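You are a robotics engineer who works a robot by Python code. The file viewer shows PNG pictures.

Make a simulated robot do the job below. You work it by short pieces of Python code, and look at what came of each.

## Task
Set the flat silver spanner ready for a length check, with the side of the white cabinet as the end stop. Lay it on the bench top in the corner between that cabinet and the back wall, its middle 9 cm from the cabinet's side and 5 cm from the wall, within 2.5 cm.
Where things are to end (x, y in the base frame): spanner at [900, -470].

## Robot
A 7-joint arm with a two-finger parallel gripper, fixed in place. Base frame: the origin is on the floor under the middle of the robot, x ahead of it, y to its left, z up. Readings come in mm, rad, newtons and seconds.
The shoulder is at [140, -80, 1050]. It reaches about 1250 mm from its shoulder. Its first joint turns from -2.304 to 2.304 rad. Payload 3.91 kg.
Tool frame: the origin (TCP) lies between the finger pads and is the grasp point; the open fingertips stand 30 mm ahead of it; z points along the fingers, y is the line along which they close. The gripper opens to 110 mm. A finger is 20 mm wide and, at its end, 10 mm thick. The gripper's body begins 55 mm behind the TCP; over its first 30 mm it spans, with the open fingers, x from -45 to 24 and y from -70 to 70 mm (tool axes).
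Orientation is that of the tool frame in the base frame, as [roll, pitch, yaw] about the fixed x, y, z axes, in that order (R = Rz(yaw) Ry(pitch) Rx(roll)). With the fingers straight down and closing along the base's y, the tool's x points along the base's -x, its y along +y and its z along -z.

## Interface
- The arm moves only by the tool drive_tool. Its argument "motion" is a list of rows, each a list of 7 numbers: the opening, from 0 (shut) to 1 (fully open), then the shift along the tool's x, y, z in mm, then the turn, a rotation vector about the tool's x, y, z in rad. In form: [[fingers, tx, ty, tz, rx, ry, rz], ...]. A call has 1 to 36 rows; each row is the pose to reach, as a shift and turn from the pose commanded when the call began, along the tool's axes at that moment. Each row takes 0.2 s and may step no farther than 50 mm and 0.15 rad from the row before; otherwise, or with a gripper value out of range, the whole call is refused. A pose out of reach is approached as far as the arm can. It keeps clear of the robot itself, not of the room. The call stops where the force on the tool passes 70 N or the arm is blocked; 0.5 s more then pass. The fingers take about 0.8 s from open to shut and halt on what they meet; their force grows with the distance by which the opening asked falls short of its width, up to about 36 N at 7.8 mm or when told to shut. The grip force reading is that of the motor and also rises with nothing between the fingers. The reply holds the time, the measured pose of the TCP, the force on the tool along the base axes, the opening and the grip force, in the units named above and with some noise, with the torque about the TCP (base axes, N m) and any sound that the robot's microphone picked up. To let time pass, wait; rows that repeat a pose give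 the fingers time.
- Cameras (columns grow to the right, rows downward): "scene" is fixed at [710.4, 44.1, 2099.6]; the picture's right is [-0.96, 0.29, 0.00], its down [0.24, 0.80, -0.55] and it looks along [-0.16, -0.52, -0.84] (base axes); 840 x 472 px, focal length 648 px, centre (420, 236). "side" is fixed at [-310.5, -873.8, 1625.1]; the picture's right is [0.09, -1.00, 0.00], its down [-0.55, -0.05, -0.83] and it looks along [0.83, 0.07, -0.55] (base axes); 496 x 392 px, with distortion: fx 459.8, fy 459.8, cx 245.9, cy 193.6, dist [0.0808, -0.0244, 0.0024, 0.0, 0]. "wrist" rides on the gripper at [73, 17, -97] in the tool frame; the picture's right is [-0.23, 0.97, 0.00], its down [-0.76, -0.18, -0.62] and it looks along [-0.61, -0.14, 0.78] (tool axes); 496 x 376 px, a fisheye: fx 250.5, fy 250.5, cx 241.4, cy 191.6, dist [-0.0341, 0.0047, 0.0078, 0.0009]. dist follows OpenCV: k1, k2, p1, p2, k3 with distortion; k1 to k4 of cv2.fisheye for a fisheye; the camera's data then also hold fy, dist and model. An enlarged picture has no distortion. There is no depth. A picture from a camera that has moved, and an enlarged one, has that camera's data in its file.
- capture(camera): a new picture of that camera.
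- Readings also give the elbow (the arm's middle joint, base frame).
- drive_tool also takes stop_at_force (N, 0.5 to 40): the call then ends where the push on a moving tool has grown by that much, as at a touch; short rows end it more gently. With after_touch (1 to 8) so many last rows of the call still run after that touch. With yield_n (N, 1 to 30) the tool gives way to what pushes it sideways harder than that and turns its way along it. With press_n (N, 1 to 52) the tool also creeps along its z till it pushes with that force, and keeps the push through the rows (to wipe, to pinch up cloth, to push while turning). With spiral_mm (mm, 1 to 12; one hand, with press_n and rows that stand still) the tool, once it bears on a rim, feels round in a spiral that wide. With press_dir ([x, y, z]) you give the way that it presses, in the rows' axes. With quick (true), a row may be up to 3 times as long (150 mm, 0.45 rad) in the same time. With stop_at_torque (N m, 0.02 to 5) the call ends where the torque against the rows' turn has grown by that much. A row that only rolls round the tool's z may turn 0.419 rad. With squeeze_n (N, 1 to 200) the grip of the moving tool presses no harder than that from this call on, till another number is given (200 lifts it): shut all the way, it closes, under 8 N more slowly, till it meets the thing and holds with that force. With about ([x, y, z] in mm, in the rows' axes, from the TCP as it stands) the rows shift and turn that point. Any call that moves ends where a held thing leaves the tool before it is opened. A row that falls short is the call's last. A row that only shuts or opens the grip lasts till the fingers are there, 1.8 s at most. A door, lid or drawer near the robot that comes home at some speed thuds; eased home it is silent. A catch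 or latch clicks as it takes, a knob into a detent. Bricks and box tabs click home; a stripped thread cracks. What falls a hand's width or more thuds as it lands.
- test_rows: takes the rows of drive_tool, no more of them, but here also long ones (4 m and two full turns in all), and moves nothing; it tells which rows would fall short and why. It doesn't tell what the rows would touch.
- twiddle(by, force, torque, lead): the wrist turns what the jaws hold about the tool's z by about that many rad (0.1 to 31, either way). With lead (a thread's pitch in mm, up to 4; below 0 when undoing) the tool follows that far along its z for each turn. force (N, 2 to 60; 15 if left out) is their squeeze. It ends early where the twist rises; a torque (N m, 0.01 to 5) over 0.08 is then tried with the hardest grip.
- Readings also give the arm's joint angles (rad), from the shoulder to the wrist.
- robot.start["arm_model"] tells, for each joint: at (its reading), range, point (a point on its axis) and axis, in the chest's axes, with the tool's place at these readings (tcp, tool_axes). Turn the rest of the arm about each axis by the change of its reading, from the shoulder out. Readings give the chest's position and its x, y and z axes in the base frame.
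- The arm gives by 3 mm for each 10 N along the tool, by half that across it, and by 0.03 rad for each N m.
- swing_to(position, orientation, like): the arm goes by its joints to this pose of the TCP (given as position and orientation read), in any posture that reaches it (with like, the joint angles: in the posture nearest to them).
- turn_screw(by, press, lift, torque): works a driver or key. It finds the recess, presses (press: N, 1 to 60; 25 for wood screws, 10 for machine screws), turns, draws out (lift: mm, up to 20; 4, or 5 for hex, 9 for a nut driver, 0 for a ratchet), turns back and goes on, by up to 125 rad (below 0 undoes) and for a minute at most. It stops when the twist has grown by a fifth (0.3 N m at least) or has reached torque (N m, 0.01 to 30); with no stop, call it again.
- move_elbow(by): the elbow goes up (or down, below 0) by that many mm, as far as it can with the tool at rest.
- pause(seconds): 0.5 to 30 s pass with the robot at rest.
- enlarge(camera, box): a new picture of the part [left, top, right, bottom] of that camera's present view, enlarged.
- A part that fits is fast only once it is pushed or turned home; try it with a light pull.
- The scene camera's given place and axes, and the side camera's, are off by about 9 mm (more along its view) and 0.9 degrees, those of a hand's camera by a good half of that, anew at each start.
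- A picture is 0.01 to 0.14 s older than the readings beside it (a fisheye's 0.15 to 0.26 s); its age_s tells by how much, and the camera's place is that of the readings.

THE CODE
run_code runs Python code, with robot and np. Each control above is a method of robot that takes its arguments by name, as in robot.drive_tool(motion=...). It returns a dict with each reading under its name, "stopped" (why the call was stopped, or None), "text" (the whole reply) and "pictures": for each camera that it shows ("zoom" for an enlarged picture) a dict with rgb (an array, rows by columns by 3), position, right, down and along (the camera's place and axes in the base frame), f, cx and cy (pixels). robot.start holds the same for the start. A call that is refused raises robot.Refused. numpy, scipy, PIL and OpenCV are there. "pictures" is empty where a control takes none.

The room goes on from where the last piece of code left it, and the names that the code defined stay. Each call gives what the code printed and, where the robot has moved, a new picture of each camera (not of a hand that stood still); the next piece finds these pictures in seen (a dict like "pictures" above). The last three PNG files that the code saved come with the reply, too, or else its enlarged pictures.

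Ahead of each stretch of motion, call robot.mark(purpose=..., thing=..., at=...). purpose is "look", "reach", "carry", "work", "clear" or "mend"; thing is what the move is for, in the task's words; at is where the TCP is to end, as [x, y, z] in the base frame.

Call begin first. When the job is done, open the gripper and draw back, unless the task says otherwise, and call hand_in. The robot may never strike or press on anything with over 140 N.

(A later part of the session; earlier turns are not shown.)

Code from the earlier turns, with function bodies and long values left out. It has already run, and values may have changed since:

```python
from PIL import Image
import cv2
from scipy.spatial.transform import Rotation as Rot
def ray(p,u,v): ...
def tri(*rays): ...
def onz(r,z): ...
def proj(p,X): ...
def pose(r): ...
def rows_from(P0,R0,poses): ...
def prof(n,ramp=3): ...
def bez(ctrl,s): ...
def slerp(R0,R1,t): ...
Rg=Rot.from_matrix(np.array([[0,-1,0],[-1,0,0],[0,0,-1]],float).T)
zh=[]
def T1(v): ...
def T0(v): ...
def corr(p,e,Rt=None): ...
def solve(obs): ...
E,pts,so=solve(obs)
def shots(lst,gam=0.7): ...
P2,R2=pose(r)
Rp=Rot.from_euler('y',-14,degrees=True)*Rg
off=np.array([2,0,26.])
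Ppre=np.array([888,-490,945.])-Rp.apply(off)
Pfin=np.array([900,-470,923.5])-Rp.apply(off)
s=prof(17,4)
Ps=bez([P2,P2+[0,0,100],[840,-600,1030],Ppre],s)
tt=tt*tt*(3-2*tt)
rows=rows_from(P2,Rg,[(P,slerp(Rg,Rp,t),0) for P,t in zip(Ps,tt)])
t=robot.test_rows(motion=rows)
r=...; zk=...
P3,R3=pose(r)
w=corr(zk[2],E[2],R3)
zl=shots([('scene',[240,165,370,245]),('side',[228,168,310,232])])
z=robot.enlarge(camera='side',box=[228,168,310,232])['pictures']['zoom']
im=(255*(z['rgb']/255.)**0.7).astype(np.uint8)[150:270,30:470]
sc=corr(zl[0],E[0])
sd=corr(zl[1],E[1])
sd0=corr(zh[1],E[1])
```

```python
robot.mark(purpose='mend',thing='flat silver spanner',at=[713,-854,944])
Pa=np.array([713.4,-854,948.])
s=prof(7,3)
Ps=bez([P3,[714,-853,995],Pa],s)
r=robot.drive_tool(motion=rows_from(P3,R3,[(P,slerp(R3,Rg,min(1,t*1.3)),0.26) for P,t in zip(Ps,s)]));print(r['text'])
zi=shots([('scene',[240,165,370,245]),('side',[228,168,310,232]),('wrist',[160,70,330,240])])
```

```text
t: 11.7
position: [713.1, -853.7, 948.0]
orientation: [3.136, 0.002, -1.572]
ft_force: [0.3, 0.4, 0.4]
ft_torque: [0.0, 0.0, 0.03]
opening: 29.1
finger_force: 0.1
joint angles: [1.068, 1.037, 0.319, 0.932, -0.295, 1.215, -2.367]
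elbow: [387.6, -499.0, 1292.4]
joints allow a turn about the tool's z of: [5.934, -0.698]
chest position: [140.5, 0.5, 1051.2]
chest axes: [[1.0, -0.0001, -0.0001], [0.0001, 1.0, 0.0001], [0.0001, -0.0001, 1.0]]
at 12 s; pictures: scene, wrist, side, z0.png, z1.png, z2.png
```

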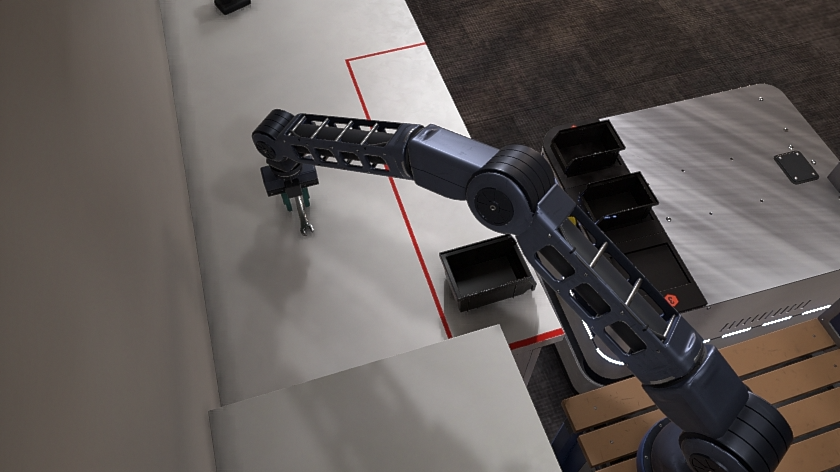

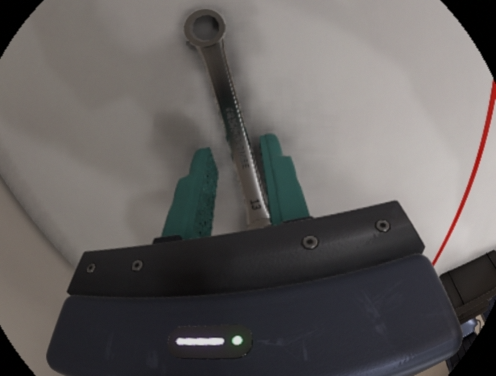

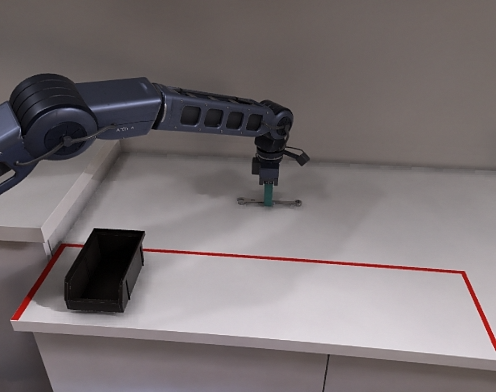

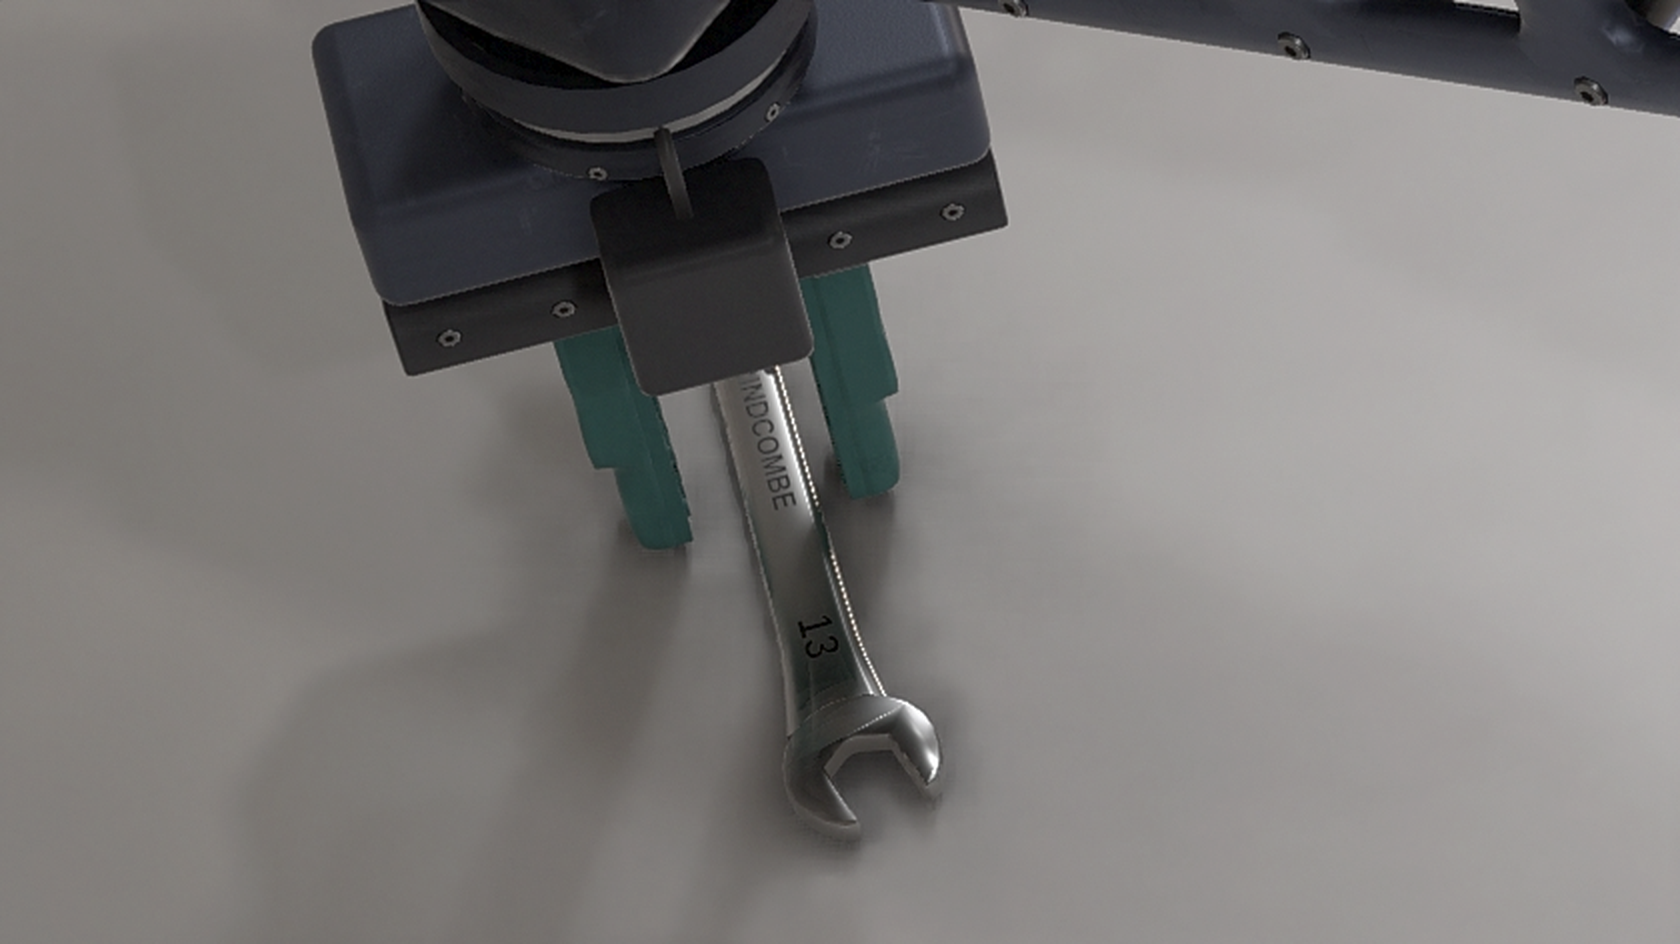

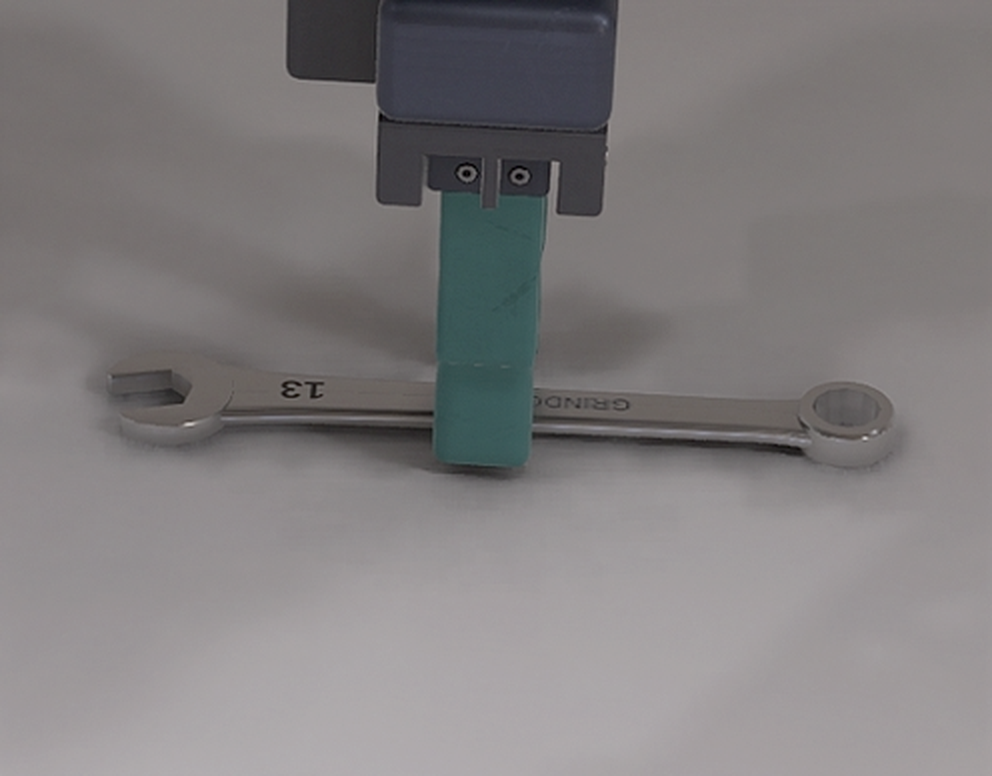

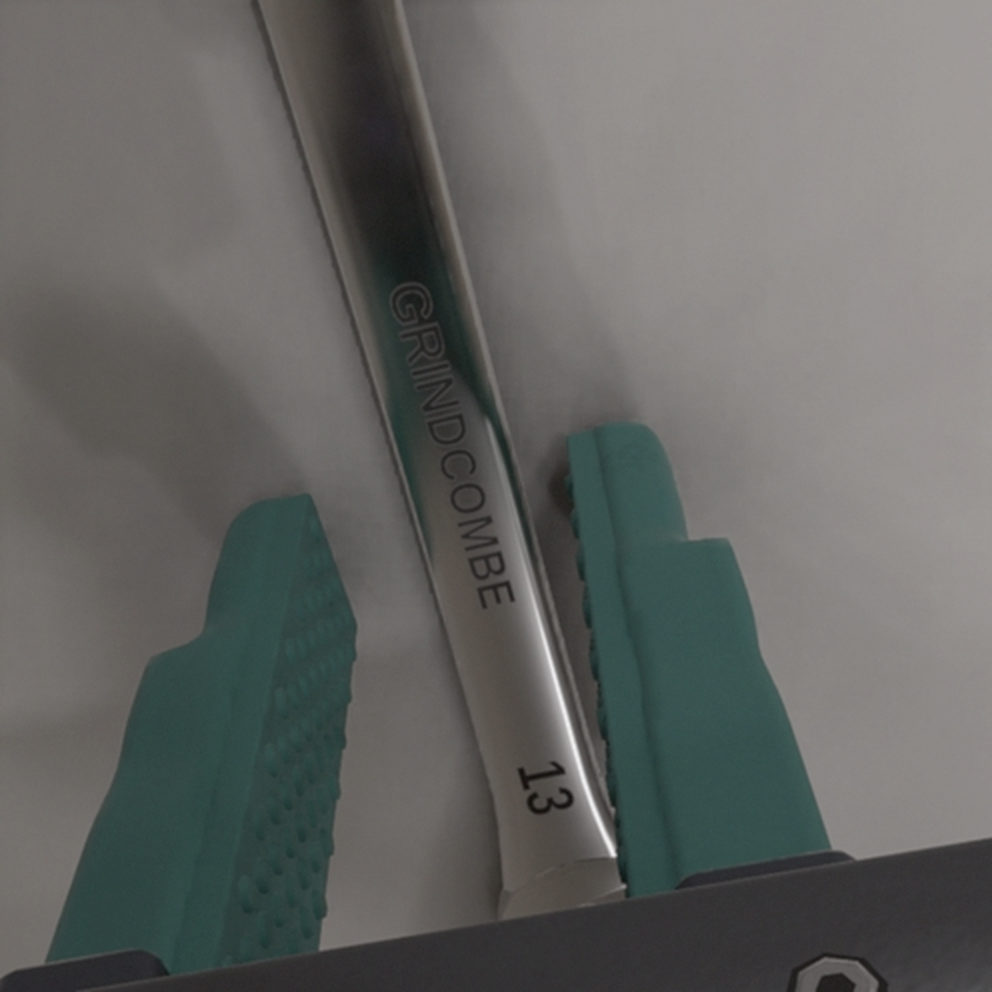

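```python
r=robot.drive_tool(motion=[[0.22,0,1.3,0,0,0,0]]*4,press_n=6,squeeze_n=16);print(r['text'])
r=robot.drive_tool(motion=[[0,0,0,0,0,0,0]],squeeze_n=16);print(r['text'])
zj=shots([('scene',[240,165,370,245]),('side',[228,168,310,232]),('wrist',[160,70,330,240])])
```

```text
t: 12.7
position: [712.8, -852.9, 945.0]
orientation: [3.141, -0.001, -1.57]
ft_force: [-1.7, 1.8, 7.6]
mean force: [-0.41, 0.72, 4.26]
ft_torque: [0.0, -0.11, -0.01]
opening: 23.9
finger_force: 0.1
joint angles: [1.072, 1.037, 0.319, 0.939, -0.295, 1.204, -2.367]
elbow: [385.6, -504.5, 1289.1]
joints allow a turn about the tool's z of: [5.934, -0.698]
chest position: [140.3, 0.7, 1051.2]
chest axes: [[1.0, -0.0001, 0.0001], [0.0001, 1.0, -0.0001], [-0.0001, 0.0001, 1.0]]
t: 13.9
position: [712.5, -853.1, 945.0]
orientation: [-3.141, -0.001, -1.57]
ft_force: [-0.8, 0.3, 7.6]
mean force: [0.21, 0.88, 6.7]
ft_torque: [0.07, 0.06, 0.02]
opening: 13.0
finger_force: 16.6
joint angles: [1.072, 1.035, 0.319, 0.941, -0.293, 1.203, -2.367]
elbow: [385.1, -502.0, 1288.6]
joints allow a turn about the tool's z of: [5.934, -0.698]
chest position: [140.3, 0.7, 1051.2]
chest axes: [[1.0, -0.0001, 0.0001], [0.0001, 1.0, -0.0001], [-0.0001, 0.0001, 1.0]]
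at 14 s; pictures: scene, wrist, side, z0.png, z1.png, z2.png
```

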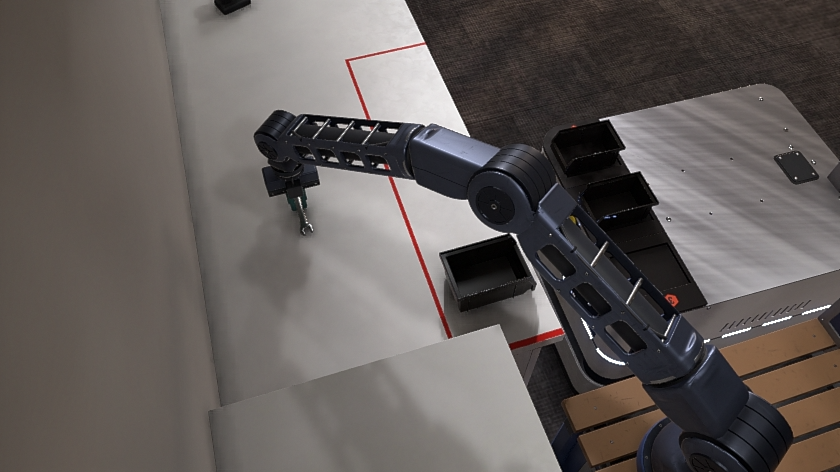

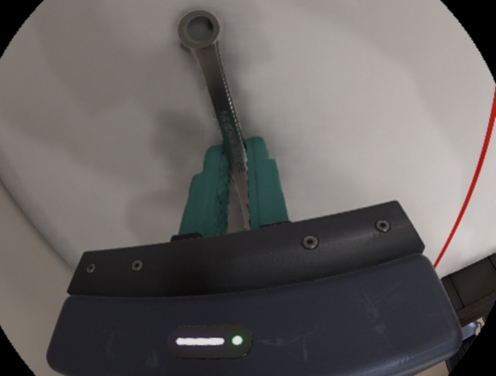

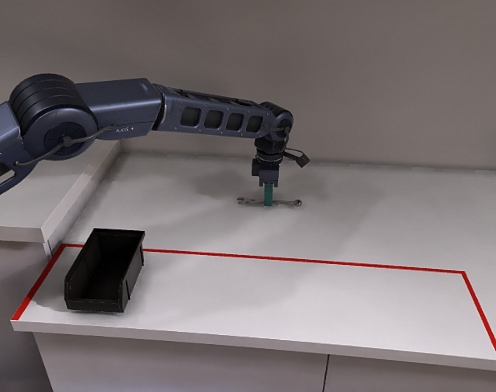

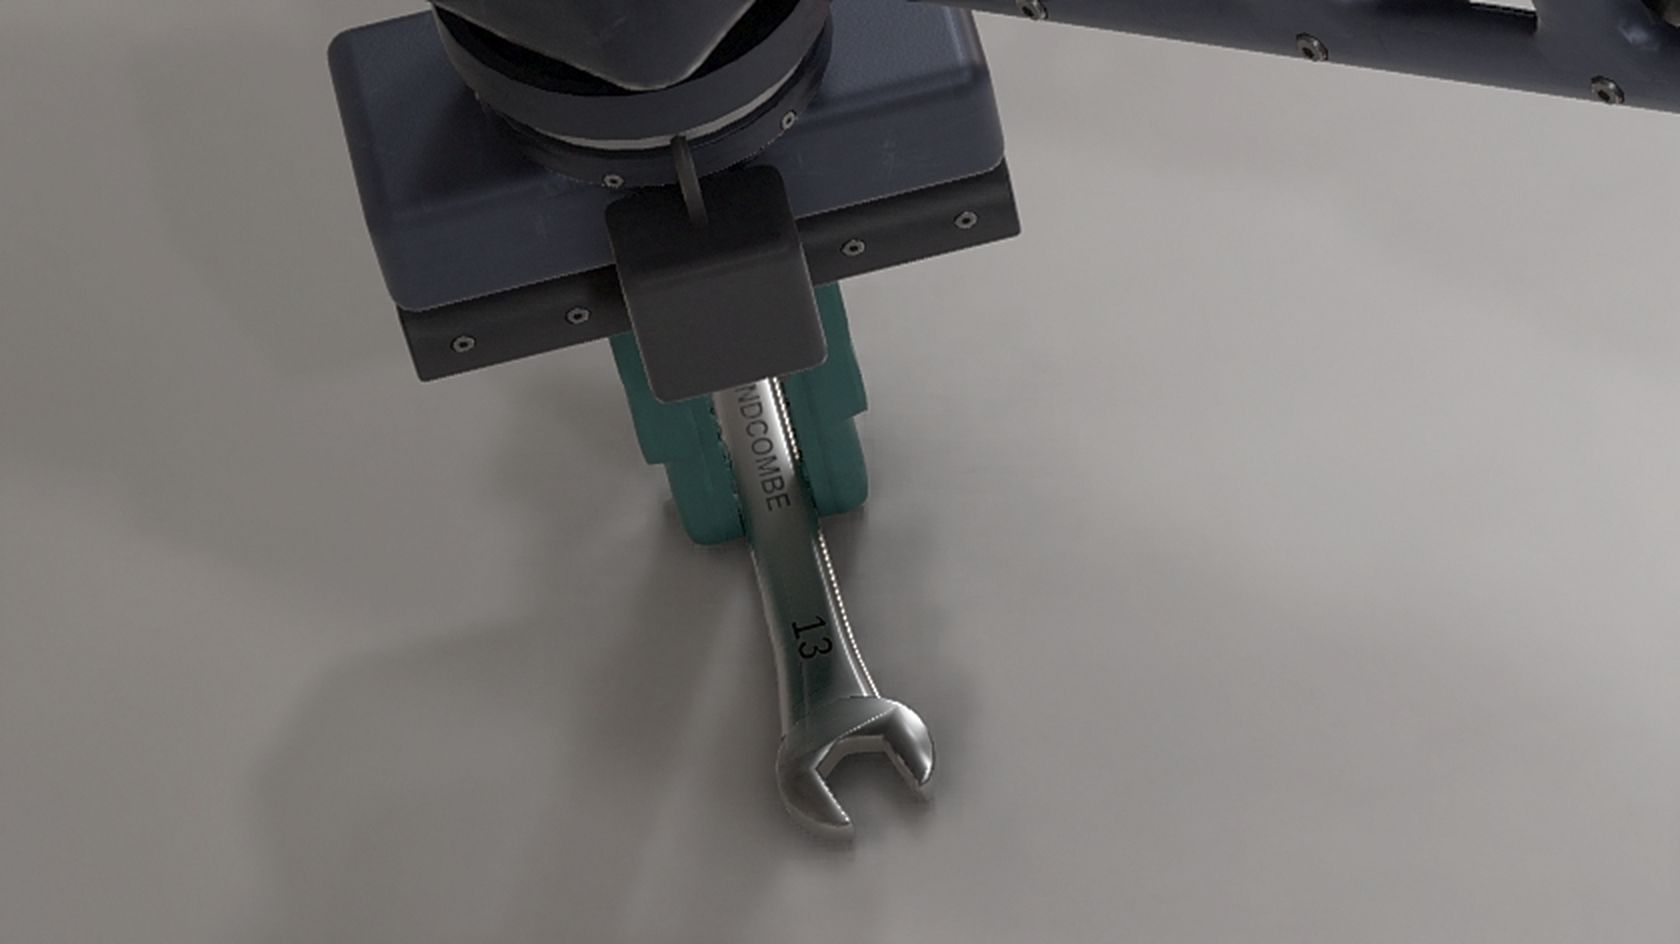

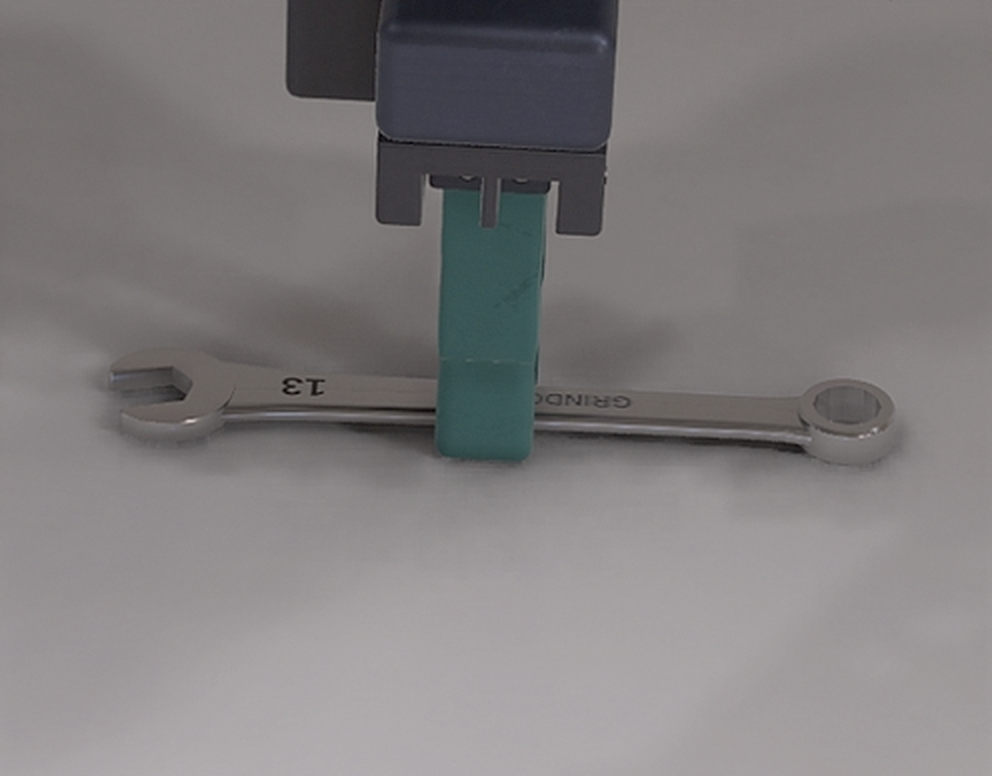

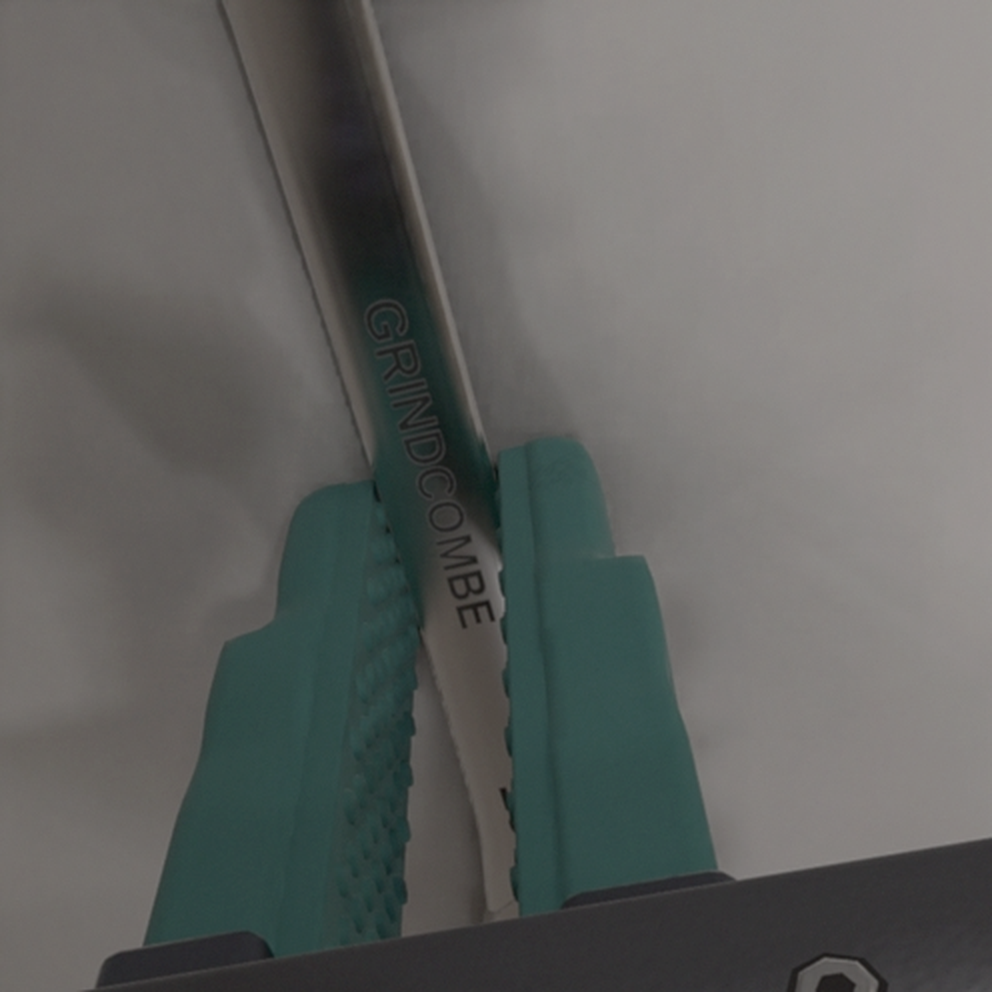

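```python
P4,R4=pose(r)
Pc=P4+[0,0,-2.0]
robot.mark(purpose='carry',thing='flat silver spanner',at=[894,-468,949])
Pm=P4+[14,26,11]
s=prof(5,3)
Ps=bez([Pc,Pc+[0,0,13],Pm],s)
r=robot.drive_tool(motion=rows_from(Pc,Rg,[(P,Rg,0) for P in Ps]));print(r['text'])
zm=shots([('scene',[240,165,370,245]),('side',[218,162,300,226]),('wrist',[160,70,330,240])])
def shift(z0,z1,box):
    l,t,rr,b=box
    g0=cv2.cvtColor(z0['rgb'],cv2.COLOR_RGB2GRAY).astype(np.float32);g1=cv2.cvtColor(z1['rgb'],cv2.COLOR_RGB2GRAY).astype(np.float32)
    g0-=cv2.GaussianBlur(g0,(0,0),3);g1-=cv2.GaussianBlur(g1,(0,0),3)
    m=cv2.matchTemplate(g1[t-25:b+25,l-25:rr+25],g0[t:b,l:rr],cv2.TM_CCOEFF_NORMED)
    _,v,_,loc=cv2.minMaxLoc(m);return loc[0]-25,loc[1]-25,round(v,2)
print(shift(zj[2],zm[2],(178,145,215,215)),shift(zj[2],zm[2],(218,265,246,318)))
```

```text
t: 15.3
position: [726.2, -827.7, 953.4]
orientation: [-3.141, -0.001, -1.57]
ft_force: [0.8, -0.3, -0.8]
ft_torque: [0.0, 0.01, -0.01]
opening: 12.9
finger_force: 16.9
joint angles: [1.052, 0.998, 0.321, 0.998, -0.291, 1.183, -2.334]
elbow: [390.5, -488.7, 1310.5]
joints allow a turn about the tool's z of: [5.934, -0.873]
chest position: [140.5, 0.5, 1051.2]
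chest axes: [[1.0, -0.0001, -0.0001], [0.0001, 1.0, 0.0001], [0.0001, -0.0001, 1.0]]
(0, 0, 0.96) (0, 0, 0.99)
at 15 s; pictures: scene, wrist, side, z0.png, z1.png, z2.png
```

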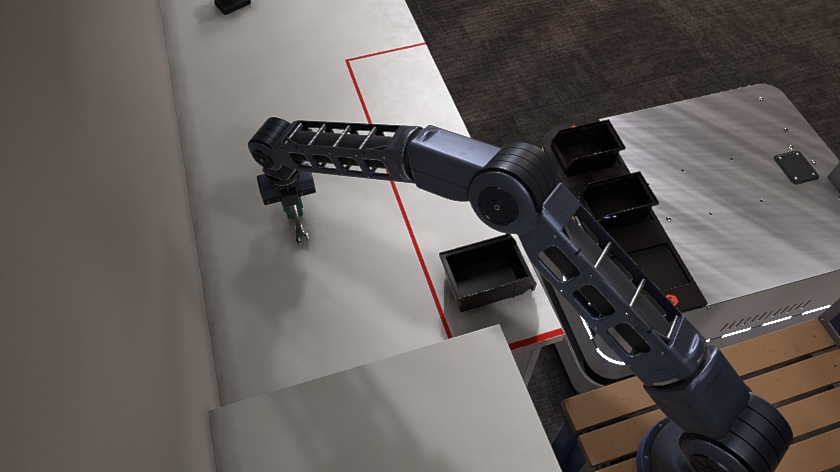

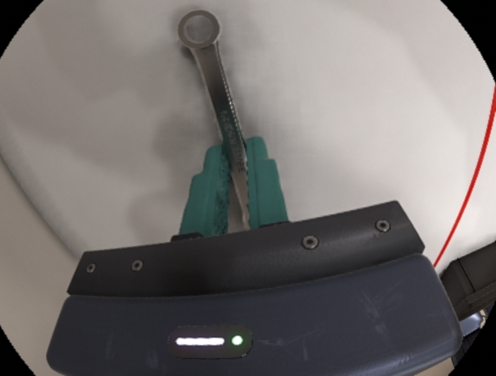

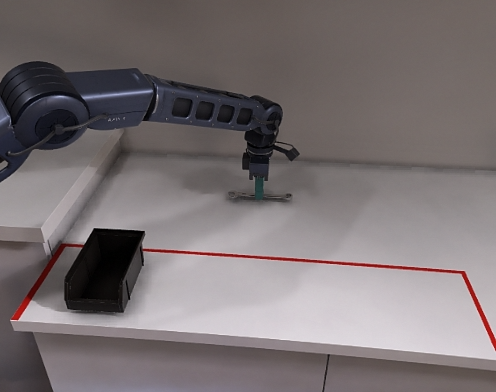

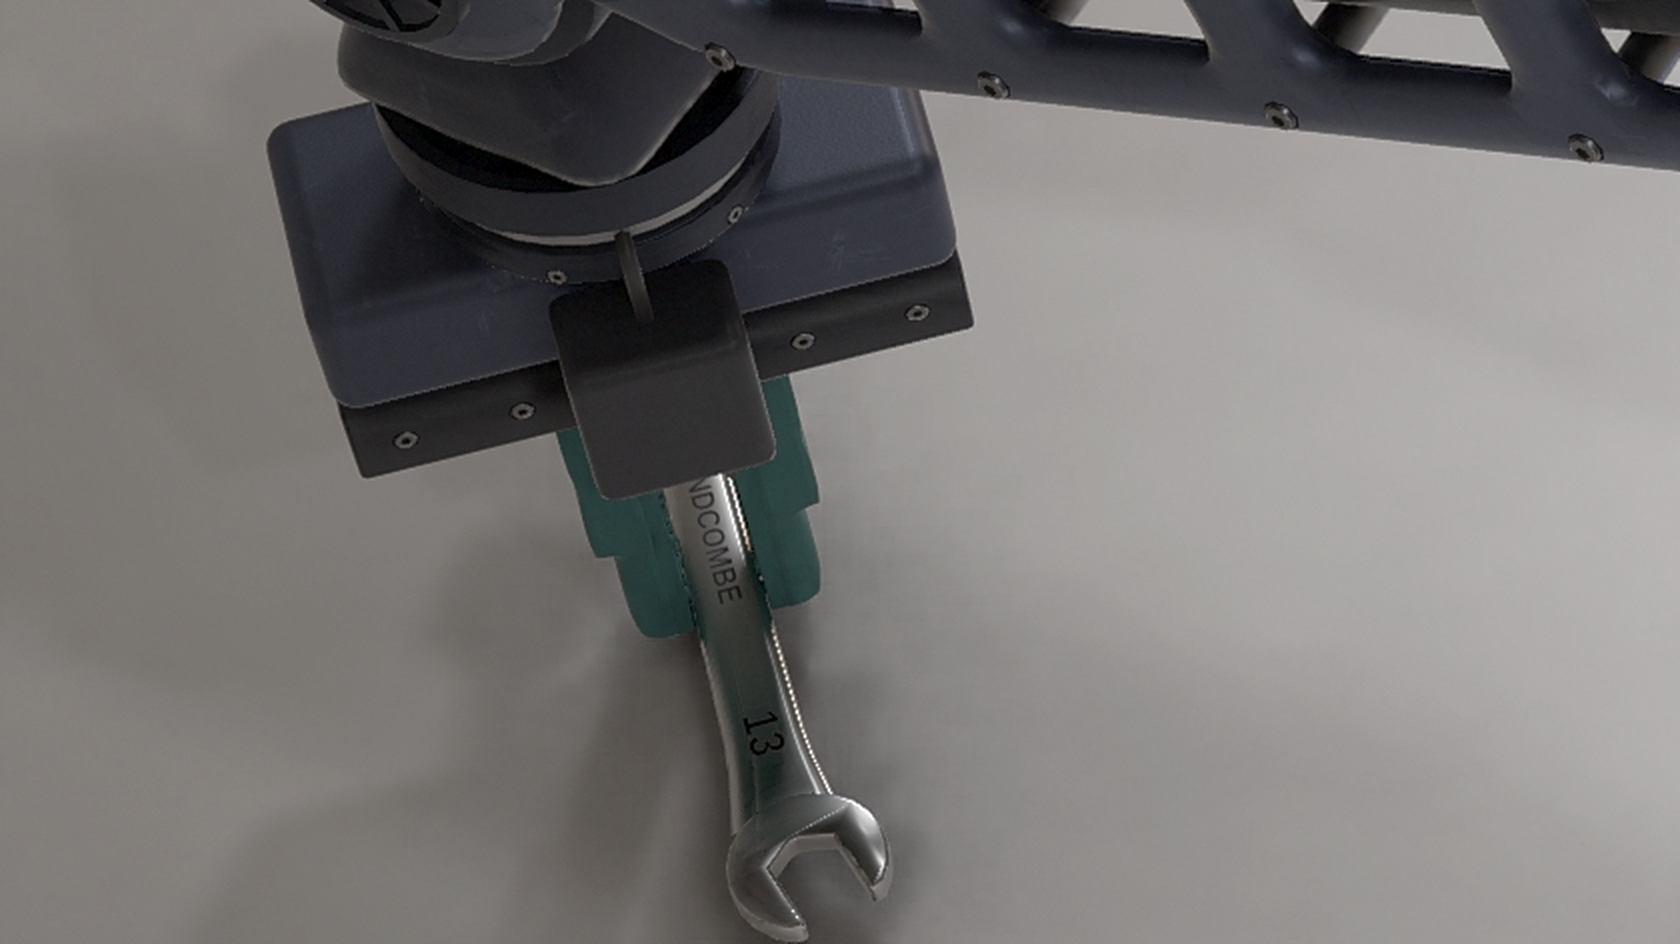

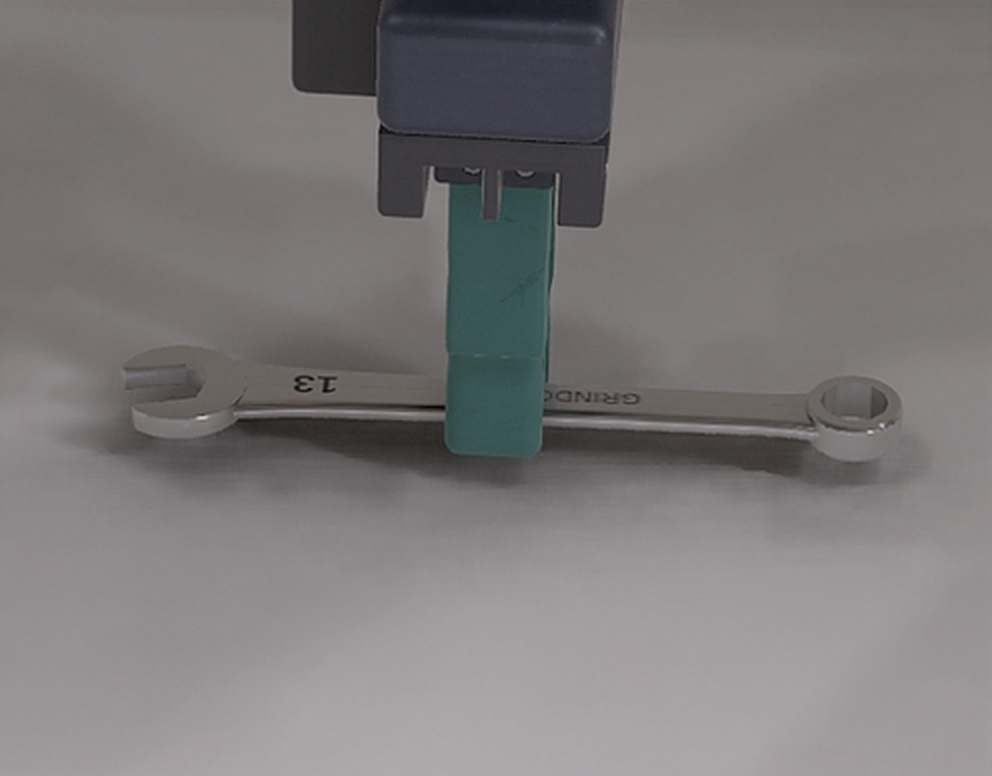

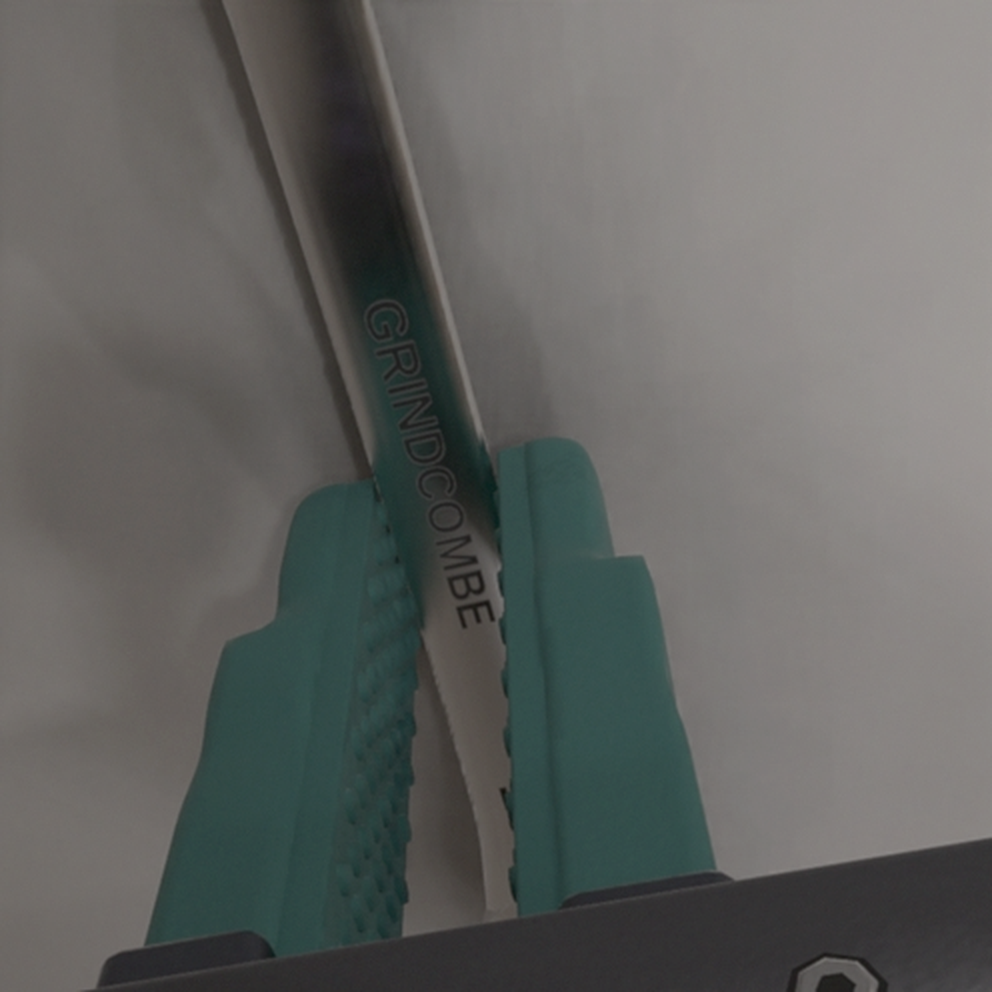

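```python
P5,R5=pose(r)
off=np.array([2.5,0,26.5])
Ppre=np.array([896,-483,933.])-Rp.apply(off)
s=prof(20,4)
Ps=bez([P5,P5+[40,70,10],[875,-590,961],Ppre],s)
tt=np.clip((s-0.05)/0.8,0,1);tt=tt*tt*(3-2*tt)
rows=rows_from(P5,Rg,[(P,slerp(Rg,Rp,t),0) for P,t in zip(Ps,tt)])
print(Ppre,np.linalg.norm(np.diff(Ps,axis=0),axis=1).max())
t=robot.test_rows(motion=rows);print(t['text'])
if 'every row' in t['text']:
    r=robot.drive_tool(motion=rows);print(r['text'])
    zk=shots([('scene',[150,310,350,450]),('side',[105,105,200,185]),('wrist',[160,70,330,240])])
    print(shift(zj[2],zk[2],(178,145,215,215)),shift(zj[2],zk[2],(218,265,246,318)))
```

```text
[ 889.589 -480.5    958.713] 24.129479925625777
every row is in reach
t: 19.6
position: [889.9, -481.7, 959.4]
orientation: [-2.9, 0.0, -1.574]
ft_force: [-0.6, 1.1, -1.4]
ft_torque: [-0.01, 0.04, 0.02]
opening: 12.9
finger_force: 16.9
joint angles: [0.778, 0.744, 0.393, 1.525, -0.223, 0.707, -1.923]
elbow: [432.7, -347.4, 1419.9]
joints allow a turn about the tool's z of: [5.76, -1.571]
chest position: [140.5, 0.6, 1051.2]
chest axes: [[1.0, -0.0001, -0.0001], [0.0001, 1.0, 0.0001], [0.0001, -0.0001, 1.0]]
(0, 0, 0.92) (0, 0, 0.96)
at 20 s; pictures: scene, wrist, side, z0.png, z1.png, z2.png
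```

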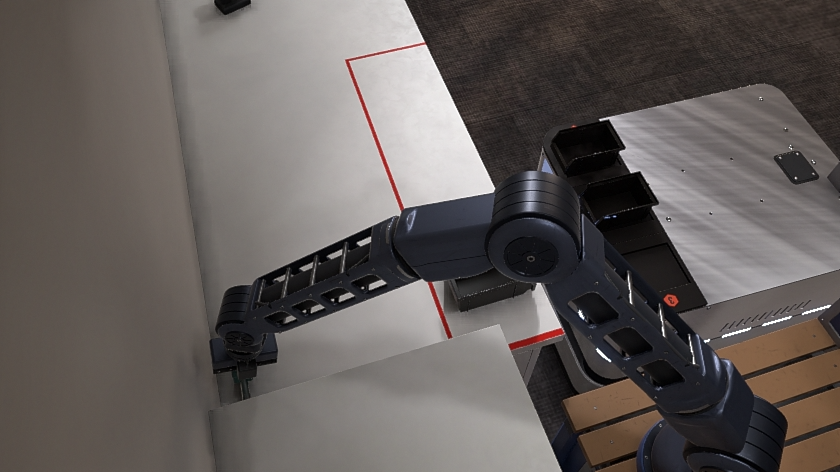

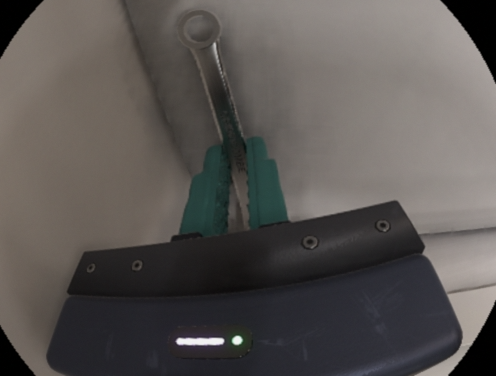

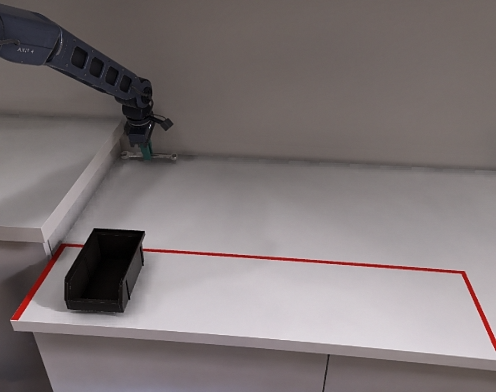

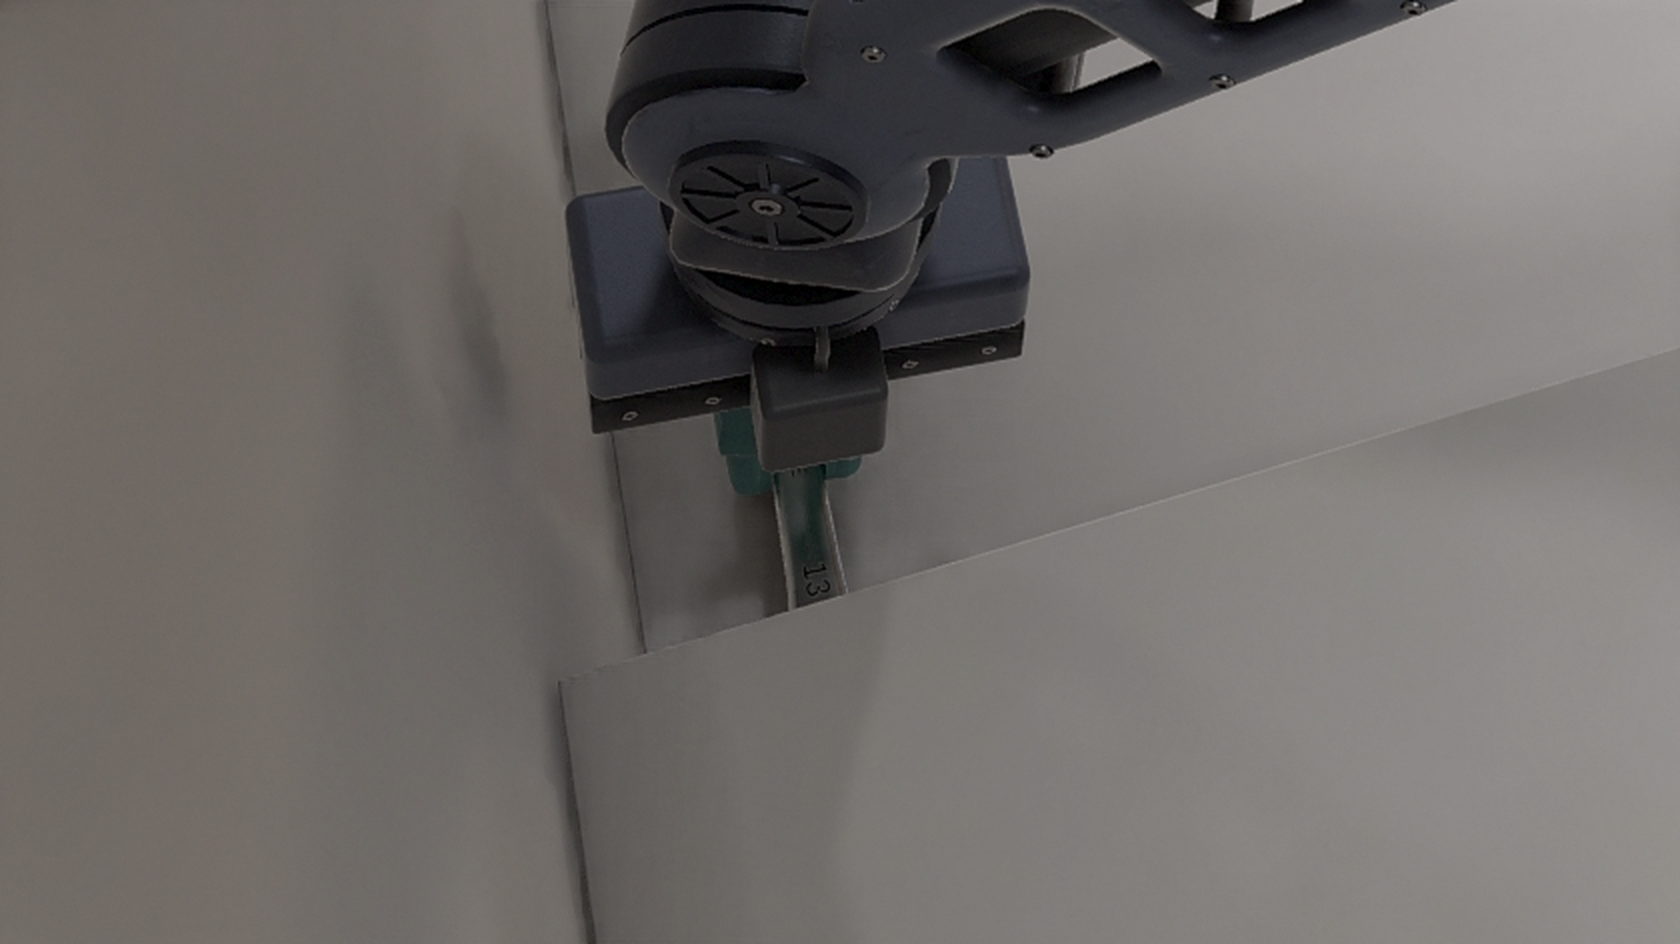

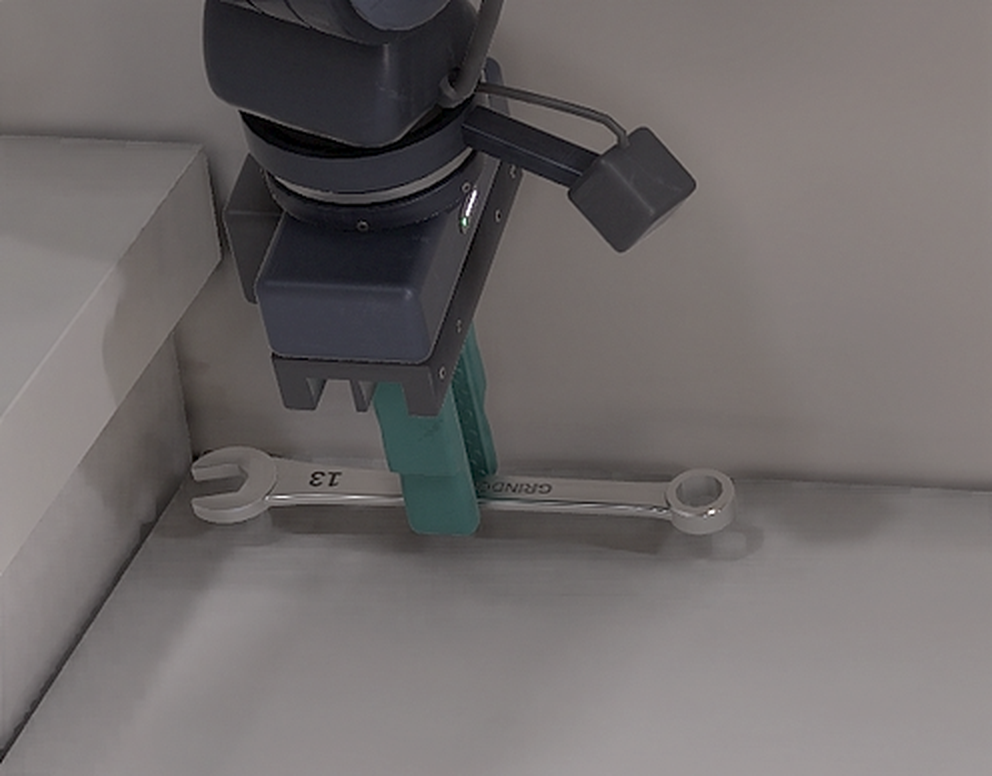

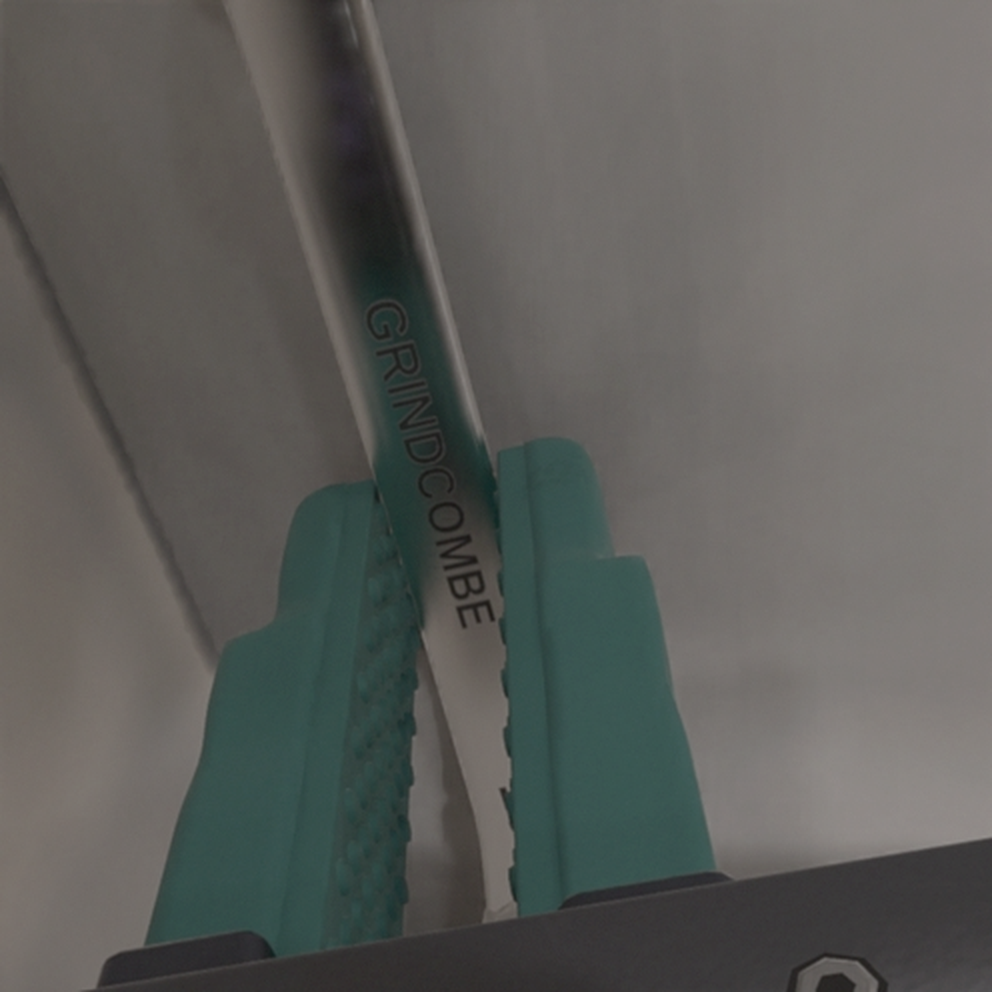

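```python
P6,R6=pose(r)
sc=corr(zk[0],E[0]);sd=corr(zk[1],E[1])
X13,_=tri(ray(sc,817/2,580/2),ray(sd,325/2,479/2));print('13',X13,_,'pred',P6+R6.apply([-38.8,0,25.5]))
ja=P6+R6.apply([-84,-3,24.5]);print('pred jaw',ja)
def onx(r,x):
    o,d=r;return o+d*(x-o[0])/d[0]
print('jaw',onx(ray(sd,191/2,467/2),ja[0]),'ring end',onx(ray(sd,735/2,493/2),895.5),'ring',onx(ray(sd,700/2,491/2),895.5))
print('cab line',onz(ray(sd,2/2,762/2),914.5),onz(ray(sd,175/2,493/2),914.5))
print('wall',onz(ray(sc,646/2,650/2),914.5),onz(ray(sc,614/2,440/2),914.5))
print('rail corner',P6+R6.apply([-22,-55.5,-55]),onz(ray(sc,595/2,433/2),(P6+R6.apply([-22,-55.5,-55]))[2]))
```

```text
13 [ 896.608 -440.69   934.572] [0.6, 0.6] pred [ 896.125 -442.92   934.641]
pred jaw [ 898.944 -397.729  936.329]
jaw [ 898.944 -397.649  935.406] ring end [ 895.5   -572.044  938.463] ring [ 895.5   -561.013  938.51 ]
cab line [ 757.227 -383.686  914.5  ] [ 918.275 -383.243  914.5  ]
wall [ 948.18  -442.978  914.5  ] [ 948.31  -507.311  914.5  ]
rail corner [ 930.7   -459.831 1026.081] [ 930.087 -458.291 1026.081]
at 20 s; pictures: none, as the robot has not moved
```

```python
Pt=np.array([893.7,-471.5,949.6])
s=prof(4,2)
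r=robot.drive_tool(motion=rows_from(P6,Rp,[(P6+(Pt-P6)*t,Rp,0) for t in s]));print(r['text'])
r=robot.drive_tool(motion=[[0,-1.0*i,0,0,0,0,0] for i in range(1,10)],stop_at_force=2.5);print(r['text'])
zn=shots([('scene',[150,310,350,450]),('side',[105,115,190,185]),('wrist',[160,70,330,240])])
print(shift(zj[2],zn[2],(178,145,215,215)),shift(zj[2],zn[2],(218,265,246,318)))
```

```text
t: 20.8
position: [892.0, -470.6, 948.9]
orientation: [-2.898, 0.0, -1.574]
ft_force: [0.3, -0.7, -0.8]
ft_torque: [-0.02, 0.03, -0.01]
opening: 12.9
finger_force: 16.6
joint angles: [0.763, 0.752, 0.386, 1.536, -0.229, 0.686, -1.908]
elbow: [439.0, -343.8, 1416.8]
joints allow a turn about the tool's z of: [5.76, -1.571]
chest position: [140.5, 0.6, 1051.2]
chest axes: [[1.0, -0.0001, -0.0001], [0.0001, 1.0, 0.0001], [0.0001, -0.0001, 1.0]]
t: 22.8
position: [892.5, -462.9, 949.0]
orientation: [-2.898, 0.0, -1.574]
ft_force: [0.0, -2.0, -1.6]
ft_torque: [0.0, -0.01, -0.01]
opening: 12.9
finger_force: 16.0
joint angles: [0.754, 0.744, 0.384, 1.546, -0.23, 0.681, -1.895]
elbow: [440.5, -339.0, 1420.2]
joints allow a turn about the tool's z of: [5.76, -1.571]
chest position: [140.5, 0.6, 1051.2]
chest axes: [[1.0, -0.0001, -0.0001], [0.0001, 1.0, 0.0001], [0.0001, -0.0001, 1.0]]
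(0, 0, 0.9) (0, 0, 0.96)
at 23 s; pictures: scene, wrist, side, z0.png, z1.png, z2.png
```

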